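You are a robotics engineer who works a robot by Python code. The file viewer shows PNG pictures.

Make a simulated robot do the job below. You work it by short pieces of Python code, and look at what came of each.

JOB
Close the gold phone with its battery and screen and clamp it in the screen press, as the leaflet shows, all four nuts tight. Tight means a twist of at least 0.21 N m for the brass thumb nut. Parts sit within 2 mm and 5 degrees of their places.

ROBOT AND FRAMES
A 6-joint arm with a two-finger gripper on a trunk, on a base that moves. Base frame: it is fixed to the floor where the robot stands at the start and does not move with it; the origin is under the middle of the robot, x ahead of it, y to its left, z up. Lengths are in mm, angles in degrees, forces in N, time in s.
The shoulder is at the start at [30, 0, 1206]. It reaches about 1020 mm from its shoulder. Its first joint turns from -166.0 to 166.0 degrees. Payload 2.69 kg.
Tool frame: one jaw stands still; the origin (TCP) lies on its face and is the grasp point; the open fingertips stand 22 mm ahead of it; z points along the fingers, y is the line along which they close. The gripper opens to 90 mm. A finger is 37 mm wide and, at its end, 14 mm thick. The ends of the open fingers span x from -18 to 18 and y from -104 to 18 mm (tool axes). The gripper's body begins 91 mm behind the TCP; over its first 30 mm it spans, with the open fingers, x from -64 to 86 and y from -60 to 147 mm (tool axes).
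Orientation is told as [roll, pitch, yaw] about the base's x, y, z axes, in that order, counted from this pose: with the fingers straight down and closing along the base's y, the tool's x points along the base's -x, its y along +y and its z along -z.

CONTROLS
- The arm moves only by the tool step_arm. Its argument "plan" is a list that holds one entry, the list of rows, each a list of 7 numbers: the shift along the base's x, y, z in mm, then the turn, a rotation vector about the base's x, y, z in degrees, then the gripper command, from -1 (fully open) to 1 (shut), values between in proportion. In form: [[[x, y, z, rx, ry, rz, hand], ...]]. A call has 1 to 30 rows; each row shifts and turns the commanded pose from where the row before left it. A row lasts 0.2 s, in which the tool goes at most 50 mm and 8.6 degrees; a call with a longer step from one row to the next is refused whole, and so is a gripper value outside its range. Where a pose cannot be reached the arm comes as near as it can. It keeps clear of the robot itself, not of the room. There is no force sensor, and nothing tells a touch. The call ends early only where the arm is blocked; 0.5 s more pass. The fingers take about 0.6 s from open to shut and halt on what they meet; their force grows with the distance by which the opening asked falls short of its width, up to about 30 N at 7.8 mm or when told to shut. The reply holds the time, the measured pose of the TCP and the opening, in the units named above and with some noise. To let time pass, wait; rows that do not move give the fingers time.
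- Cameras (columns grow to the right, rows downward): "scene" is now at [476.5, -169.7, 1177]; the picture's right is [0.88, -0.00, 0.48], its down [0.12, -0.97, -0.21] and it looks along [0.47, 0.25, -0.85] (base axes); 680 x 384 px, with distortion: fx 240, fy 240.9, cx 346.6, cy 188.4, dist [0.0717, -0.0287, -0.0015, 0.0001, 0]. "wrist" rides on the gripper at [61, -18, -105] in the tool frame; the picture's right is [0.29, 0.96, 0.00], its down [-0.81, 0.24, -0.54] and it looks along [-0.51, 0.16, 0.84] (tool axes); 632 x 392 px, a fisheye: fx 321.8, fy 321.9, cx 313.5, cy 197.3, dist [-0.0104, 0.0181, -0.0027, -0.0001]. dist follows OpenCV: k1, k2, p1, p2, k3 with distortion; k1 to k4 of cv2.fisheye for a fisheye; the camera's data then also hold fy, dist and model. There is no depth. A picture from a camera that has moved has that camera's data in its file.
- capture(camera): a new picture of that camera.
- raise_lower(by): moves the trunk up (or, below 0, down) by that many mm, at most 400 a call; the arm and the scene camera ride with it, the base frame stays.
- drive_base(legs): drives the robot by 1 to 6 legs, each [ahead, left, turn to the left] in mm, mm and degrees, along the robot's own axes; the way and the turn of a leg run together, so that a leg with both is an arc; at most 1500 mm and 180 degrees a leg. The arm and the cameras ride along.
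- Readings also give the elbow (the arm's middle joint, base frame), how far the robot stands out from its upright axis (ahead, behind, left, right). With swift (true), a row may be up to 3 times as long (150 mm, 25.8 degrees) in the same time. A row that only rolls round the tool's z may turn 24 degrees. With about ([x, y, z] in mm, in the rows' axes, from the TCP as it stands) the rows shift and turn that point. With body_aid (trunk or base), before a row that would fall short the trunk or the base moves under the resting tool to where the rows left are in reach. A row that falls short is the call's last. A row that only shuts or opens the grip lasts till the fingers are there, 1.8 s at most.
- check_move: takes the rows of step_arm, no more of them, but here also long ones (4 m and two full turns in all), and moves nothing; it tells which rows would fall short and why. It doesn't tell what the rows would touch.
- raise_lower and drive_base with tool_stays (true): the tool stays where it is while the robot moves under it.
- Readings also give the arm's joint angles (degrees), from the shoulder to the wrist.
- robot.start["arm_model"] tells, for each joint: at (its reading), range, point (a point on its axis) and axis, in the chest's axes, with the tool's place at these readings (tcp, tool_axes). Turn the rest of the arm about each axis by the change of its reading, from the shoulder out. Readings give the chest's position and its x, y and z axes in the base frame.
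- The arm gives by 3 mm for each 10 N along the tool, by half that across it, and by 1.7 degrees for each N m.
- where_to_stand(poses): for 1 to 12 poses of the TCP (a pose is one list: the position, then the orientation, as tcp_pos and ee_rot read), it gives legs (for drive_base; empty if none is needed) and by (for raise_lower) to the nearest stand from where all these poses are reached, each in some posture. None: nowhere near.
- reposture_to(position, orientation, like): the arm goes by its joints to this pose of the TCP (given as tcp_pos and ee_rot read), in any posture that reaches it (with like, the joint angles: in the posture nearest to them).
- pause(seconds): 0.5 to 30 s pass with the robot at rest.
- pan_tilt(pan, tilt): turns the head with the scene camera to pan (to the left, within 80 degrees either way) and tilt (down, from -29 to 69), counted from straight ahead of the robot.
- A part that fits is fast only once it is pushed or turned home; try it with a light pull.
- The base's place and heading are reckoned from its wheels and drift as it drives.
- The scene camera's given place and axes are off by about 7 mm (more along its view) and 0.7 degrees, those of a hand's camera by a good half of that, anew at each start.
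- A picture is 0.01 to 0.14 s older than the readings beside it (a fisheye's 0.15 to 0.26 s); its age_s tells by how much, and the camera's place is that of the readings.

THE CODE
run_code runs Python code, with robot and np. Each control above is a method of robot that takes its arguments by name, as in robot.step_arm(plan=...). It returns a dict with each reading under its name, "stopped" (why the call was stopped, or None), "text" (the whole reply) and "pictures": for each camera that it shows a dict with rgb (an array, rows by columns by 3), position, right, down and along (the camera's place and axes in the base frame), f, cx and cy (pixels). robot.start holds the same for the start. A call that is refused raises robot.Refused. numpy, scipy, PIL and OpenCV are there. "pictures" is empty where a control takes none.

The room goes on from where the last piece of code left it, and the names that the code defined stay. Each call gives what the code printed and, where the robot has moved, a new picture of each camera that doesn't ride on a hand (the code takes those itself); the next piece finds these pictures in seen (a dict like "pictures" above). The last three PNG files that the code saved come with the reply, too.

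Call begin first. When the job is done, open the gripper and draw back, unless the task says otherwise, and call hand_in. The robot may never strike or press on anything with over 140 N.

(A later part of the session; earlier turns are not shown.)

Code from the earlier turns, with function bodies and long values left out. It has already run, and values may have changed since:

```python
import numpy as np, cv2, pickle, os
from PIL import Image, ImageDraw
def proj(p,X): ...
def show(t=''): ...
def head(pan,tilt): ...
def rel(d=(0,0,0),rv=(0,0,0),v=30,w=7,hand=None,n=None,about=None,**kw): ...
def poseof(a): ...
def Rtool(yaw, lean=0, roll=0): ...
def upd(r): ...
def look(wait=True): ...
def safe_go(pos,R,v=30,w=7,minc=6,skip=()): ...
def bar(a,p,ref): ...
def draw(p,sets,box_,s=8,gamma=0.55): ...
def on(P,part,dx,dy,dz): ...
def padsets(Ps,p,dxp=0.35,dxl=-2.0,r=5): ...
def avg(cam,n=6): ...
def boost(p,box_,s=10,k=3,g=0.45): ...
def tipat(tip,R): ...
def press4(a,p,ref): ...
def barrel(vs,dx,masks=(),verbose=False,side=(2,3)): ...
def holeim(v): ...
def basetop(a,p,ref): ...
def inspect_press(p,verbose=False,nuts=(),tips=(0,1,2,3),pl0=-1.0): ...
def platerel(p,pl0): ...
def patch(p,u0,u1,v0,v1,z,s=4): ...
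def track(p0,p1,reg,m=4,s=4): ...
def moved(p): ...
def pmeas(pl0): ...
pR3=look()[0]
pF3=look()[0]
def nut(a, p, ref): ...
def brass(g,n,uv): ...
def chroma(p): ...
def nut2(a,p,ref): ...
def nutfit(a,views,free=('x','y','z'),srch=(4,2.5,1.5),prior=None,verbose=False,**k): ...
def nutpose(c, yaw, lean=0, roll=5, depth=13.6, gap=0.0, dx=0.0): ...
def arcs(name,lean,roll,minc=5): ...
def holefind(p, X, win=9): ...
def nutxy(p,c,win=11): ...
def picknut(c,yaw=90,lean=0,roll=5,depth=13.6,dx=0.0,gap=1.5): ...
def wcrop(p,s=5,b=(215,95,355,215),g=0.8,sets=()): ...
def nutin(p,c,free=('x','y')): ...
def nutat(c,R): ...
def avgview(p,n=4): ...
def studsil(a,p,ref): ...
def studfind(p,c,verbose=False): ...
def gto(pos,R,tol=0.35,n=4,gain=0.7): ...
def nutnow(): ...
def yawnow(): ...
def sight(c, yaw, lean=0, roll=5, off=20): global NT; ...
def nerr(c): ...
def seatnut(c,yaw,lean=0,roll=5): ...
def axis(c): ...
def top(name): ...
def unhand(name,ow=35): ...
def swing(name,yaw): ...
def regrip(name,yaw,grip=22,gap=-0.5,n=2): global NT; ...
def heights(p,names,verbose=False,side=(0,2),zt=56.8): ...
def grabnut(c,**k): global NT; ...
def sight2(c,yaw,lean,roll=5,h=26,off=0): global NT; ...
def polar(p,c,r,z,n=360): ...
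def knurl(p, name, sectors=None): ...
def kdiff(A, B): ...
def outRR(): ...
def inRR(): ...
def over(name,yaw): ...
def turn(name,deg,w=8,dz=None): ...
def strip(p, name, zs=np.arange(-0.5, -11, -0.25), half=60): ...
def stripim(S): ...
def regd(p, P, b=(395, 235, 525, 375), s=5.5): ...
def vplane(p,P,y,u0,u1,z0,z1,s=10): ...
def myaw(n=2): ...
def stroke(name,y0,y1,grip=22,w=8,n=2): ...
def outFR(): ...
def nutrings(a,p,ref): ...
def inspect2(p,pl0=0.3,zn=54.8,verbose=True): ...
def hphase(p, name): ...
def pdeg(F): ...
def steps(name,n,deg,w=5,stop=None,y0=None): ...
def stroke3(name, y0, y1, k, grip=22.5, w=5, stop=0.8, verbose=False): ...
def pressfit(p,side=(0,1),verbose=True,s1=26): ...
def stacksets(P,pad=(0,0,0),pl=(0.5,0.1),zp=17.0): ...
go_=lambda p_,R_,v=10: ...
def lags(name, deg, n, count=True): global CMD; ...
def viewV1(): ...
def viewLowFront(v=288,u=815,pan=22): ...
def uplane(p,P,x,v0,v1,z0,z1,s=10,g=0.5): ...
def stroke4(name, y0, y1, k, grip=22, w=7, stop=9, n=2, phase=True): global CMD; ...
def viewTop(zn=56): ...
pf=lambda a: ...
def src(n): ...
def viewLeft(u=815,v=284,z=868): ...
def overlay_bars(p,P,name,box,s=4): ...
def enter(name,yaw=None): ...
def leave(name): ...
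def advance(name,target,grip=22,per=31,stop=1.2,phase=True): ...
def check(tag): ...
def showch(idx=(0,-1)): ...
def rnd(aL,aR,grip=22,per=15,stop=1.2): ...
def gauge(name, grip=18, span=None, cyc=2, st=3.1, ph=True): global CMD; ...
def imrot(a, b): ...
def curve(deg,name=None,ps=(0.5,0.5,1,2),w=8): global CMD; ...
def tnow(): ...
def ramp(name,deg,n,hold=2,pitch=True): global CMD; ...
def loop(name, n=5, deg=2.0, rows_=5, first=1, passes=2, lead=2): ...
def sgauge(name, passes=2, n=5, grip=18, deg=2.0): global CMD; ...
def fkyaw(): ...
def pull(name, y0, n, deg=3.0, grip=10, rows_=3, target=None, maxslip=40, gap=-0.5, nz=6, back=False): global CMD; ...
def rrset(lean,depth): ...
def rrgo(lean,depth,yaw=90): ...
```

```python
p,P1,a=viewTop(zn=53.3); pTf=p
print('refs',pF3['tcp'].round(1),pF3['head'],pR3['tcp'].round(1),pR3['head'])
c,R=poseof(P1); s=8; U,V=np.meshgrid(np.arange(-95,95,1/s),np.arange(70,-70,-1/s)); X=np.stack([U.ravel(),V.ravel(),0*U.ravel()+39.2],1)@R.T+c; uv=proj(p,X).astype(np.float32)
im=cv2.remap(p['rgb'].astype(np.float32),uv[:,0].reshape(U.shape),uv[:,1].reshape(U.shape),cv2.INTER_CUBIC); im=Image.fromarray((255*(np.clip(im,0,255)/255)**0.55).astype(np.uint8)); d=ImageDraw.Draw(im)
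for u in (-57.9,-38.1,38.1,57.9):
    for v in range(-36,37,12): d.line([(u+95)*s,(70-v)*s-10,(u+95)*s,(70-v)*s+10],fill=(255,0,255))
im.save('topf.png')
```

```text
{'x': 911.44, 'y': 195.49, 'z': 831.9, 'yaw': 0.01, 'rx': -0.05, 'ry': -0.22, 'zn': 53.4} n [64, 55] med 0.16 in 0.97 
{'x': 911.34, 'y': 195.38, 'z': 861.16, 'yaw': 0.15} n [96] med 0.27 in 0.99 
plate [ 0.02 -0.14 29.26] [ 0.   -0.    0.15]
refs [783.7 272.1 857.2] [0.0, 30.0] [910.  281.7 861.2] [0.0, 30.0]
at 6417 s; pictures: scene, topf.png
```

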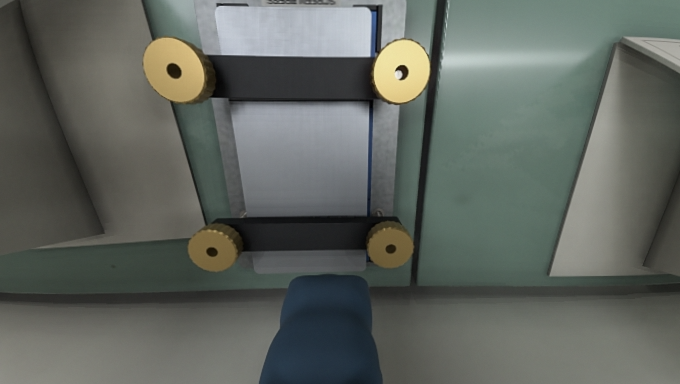

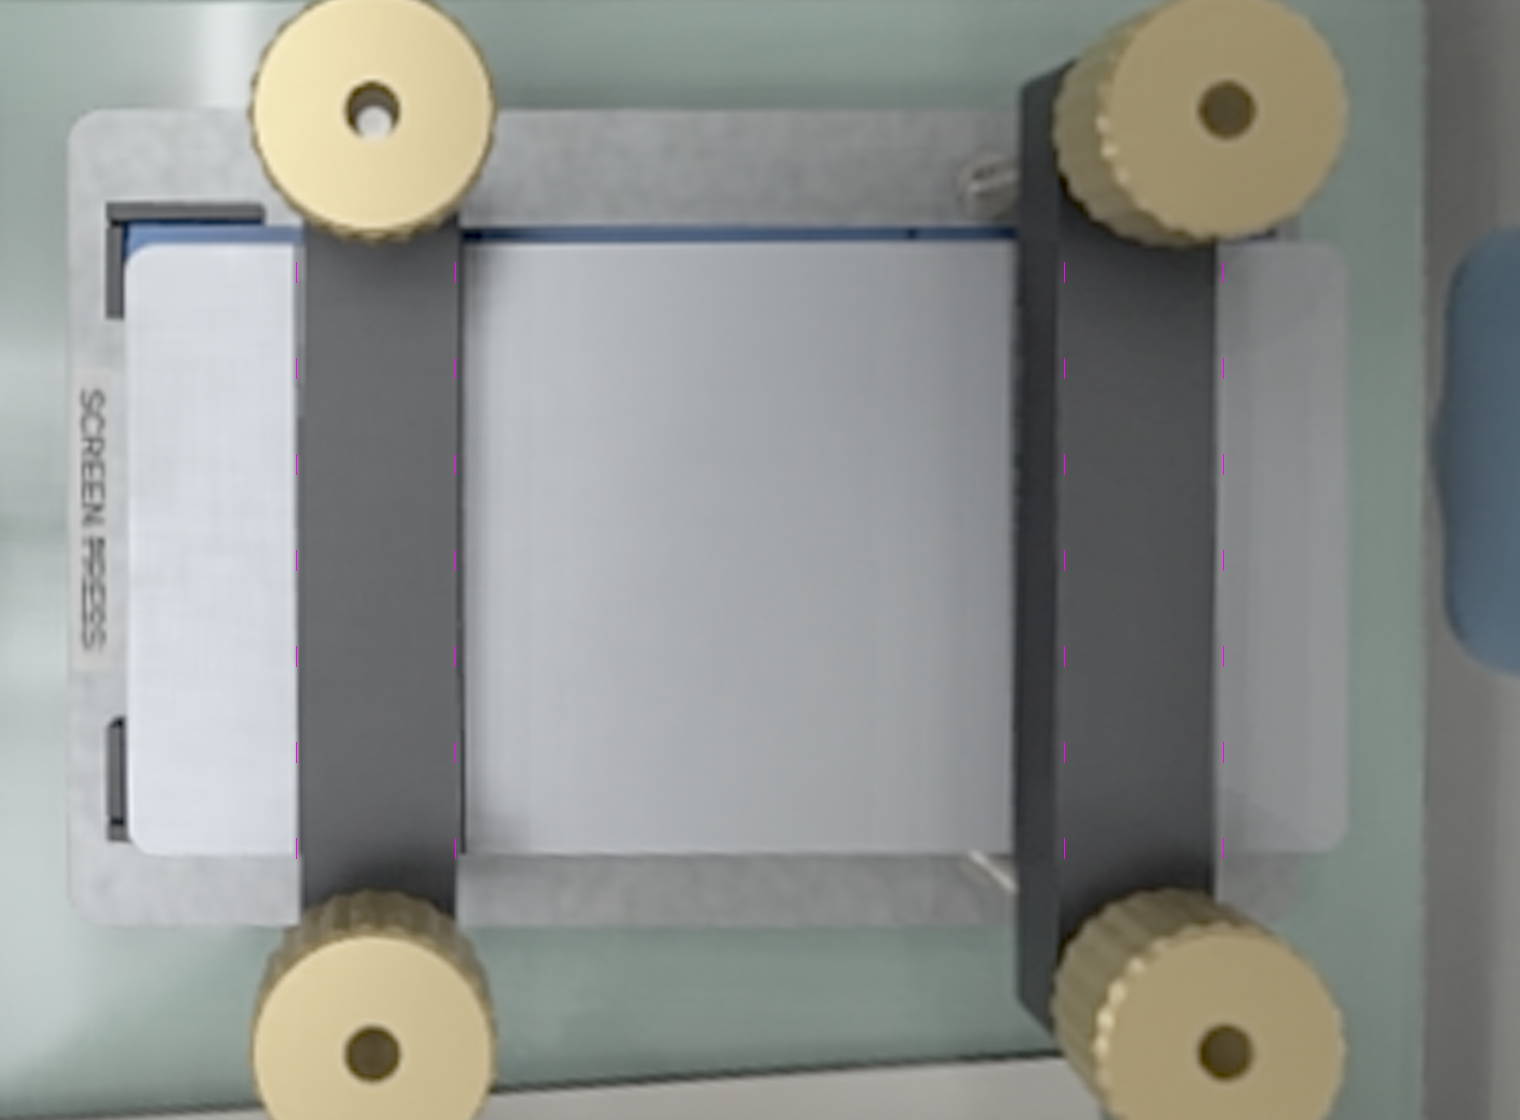

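```python
safe_go([880,245,945],Rtool(90),v=20); safe_go([850,265,940],Rtool(0),v=20)
pF4=viewLeft(783.7,273,858); pR4=viewLeft(910,283,862); show()
ims=[]
for q,rng in ((pF3,(-100,-20)),(pF4,(-100,-20)),(pR3,(20,100)),(pR4,(20,100))):
    P=pressfit(q,side=(0,2) if rng[0]<0 else (0,2),verbose=False); print({k:round(float(P[k]),2) for k in ('x','y','z','yaw','rx','ry')},q['position'].round(1)); q['P']=P
    ims.append(vplane(q,P,38.2,rng[0],rng[1],0,40,10))
a_=Image.new('RGB',(1610,810)); 
for i,im in enumerate(ims): a_.paste(im,((i//2)*810,(i%2)*410))
a_.save('ends.png')
```

```text
 pos [900.6  282.37 930.89] rpy [0.4  0.2  0.08] w 5.5 q [-20.6, 45.8, 0.0, 71.9, 0.6, 62.3, 20.2] t 6442.2
{'x': 912.01, 'y': 195.1, 'z': 832.3, 'yaw': 0.17, 'rx': -0.0, 'ry': 0.02} [790.4 335.6 928.7]
{'x': 911.13, 'y': 195.28, 'z': 832.41, 'yaw': -0.01, 'rx': 0.02, 'ry': -0.1} [787.3 336.  929.7]
{'x': 911.71, 'y': 193.65, 'z': 832.68, 'yaw': 0.12, 'rx': -2.13, 'ry': -0.22} [916.6 345.5 932.5]
{'x': 911.94, 'y': 194.69, 'z': 831.72, 'yaw': 0.1, 'rx': 0.05, 'ry': -0.11} [917.8 343.8 931.2]
at 6442 s; pictures: scene, ends.png
```

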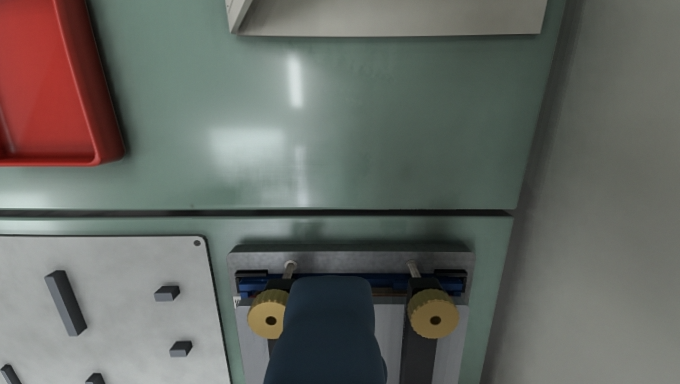

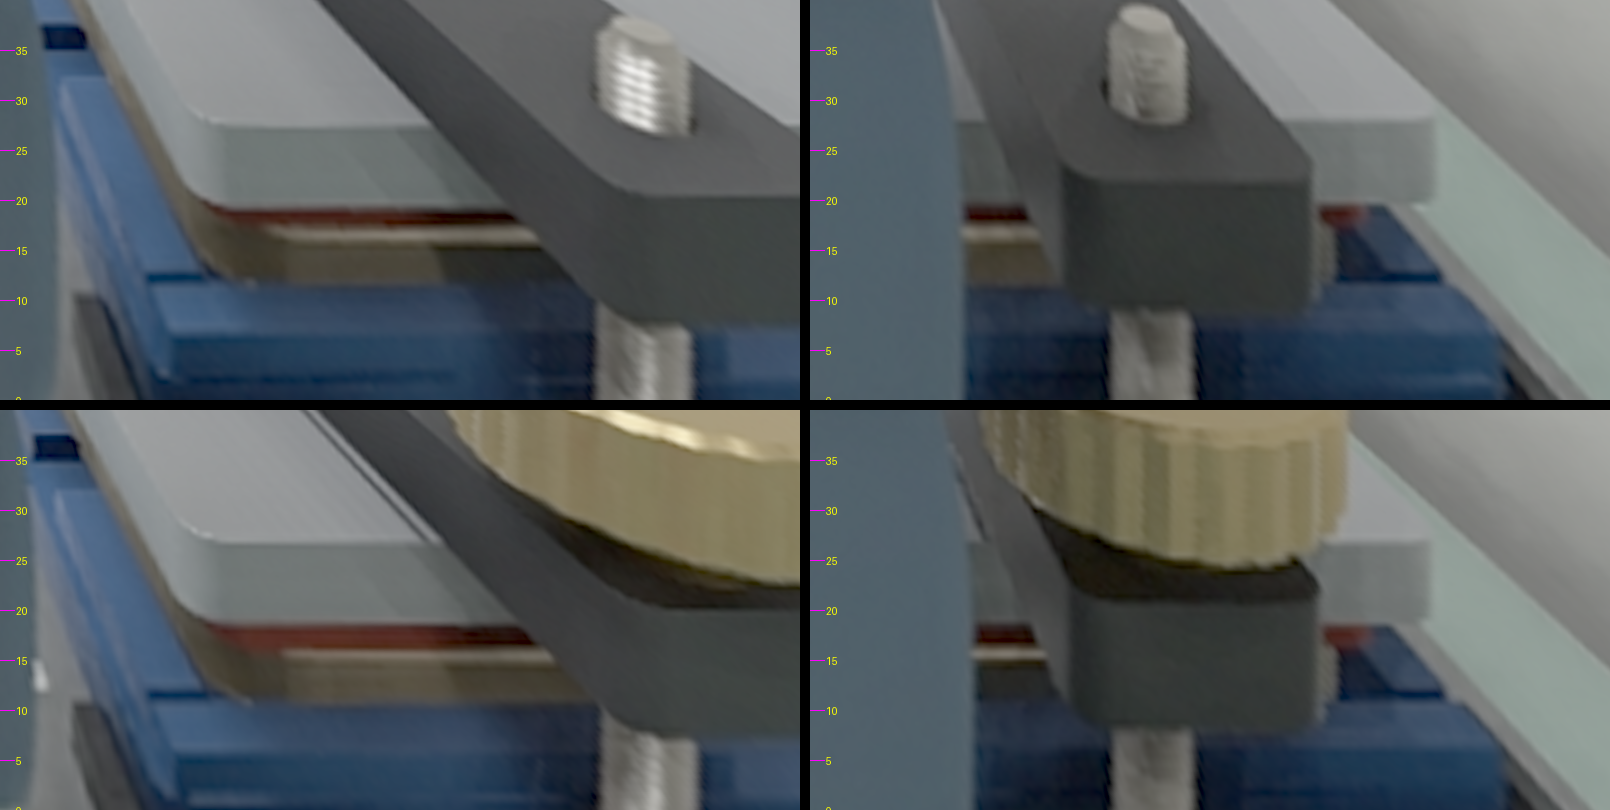

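```python
safe_go([800,255,960],Rtool(0),v=20); safe_go([700,215,1010],Rtool(0),v=20); rel(hand=-1,n=5)
safe_go([660,200,1040],Rtool(0),v=20); head(0,0); upd(robot.pause(seconds=5)); vs=look(); show()
Image.fromarray(vs[1]['rgb'].astype(np.uint8)).save('w.png')
```

```text
pos [ 660.99  200.88 1041.17] rpy [-0.4  -0.2  -0.22] w 89.6 q [-22.0, 6.2, 0.0, 117.5, -0.4, 56.0, 22.5] t 6455.2
at 6455 s; pictures: scene, w.png
```

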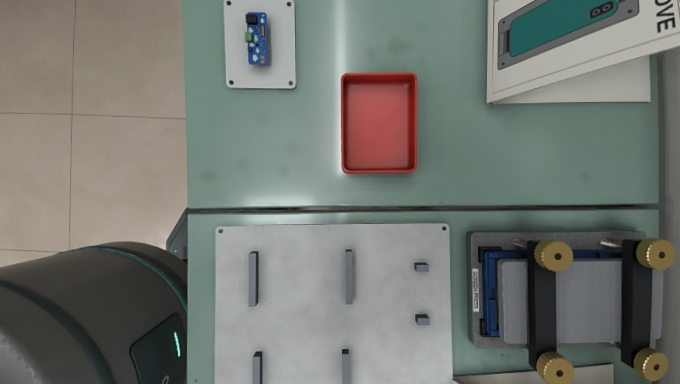

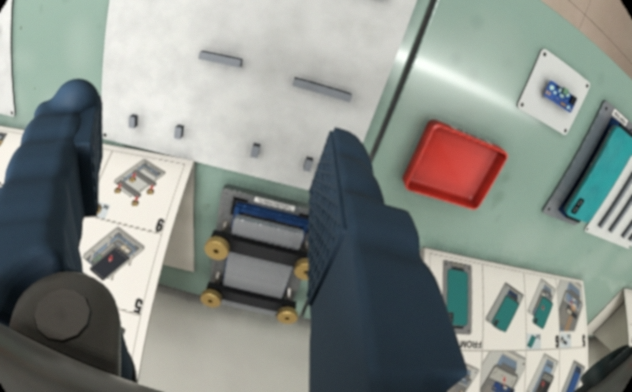

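```python
head(0,18); safe_go([600,60,1120],Rtool(0),v=25); head(0,25); vs=look(); show()
Image.fromarray(vs[1]['rgb'].astype(np.uint8)).resize((1264,784),Image.BICUBIC).save('w.png')
```

```text
pos [ 599.99   58.25 1119.25] rpy [ 0.5  -0.3   0.28] w 89.6 q [-2.1, -10.6, 0.0, 122.7, 0.5, 67.6, 1.5] t 6460.4
at 6460 s; pictures: scene, w.png
```

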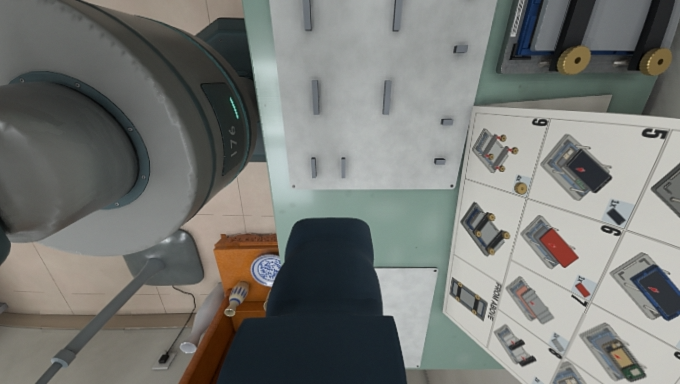

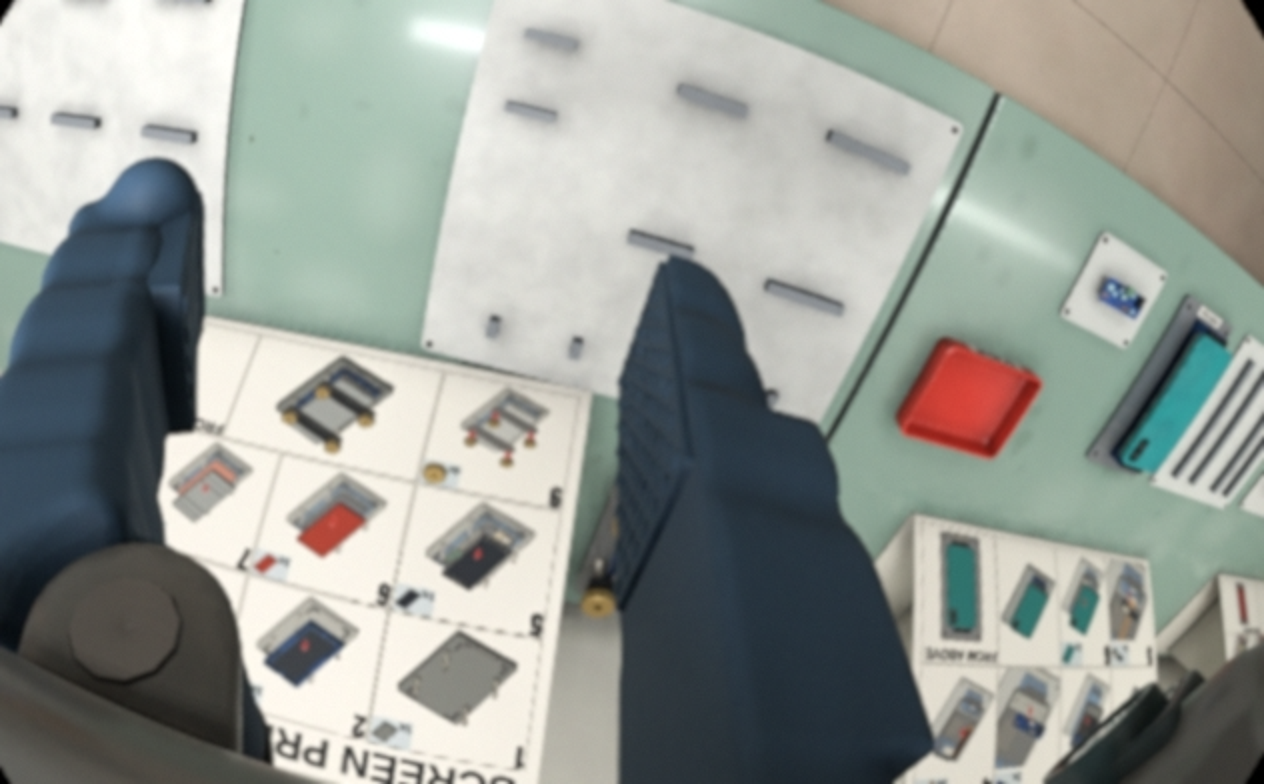

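Request:
hand_in()

```text
Handed in.
```

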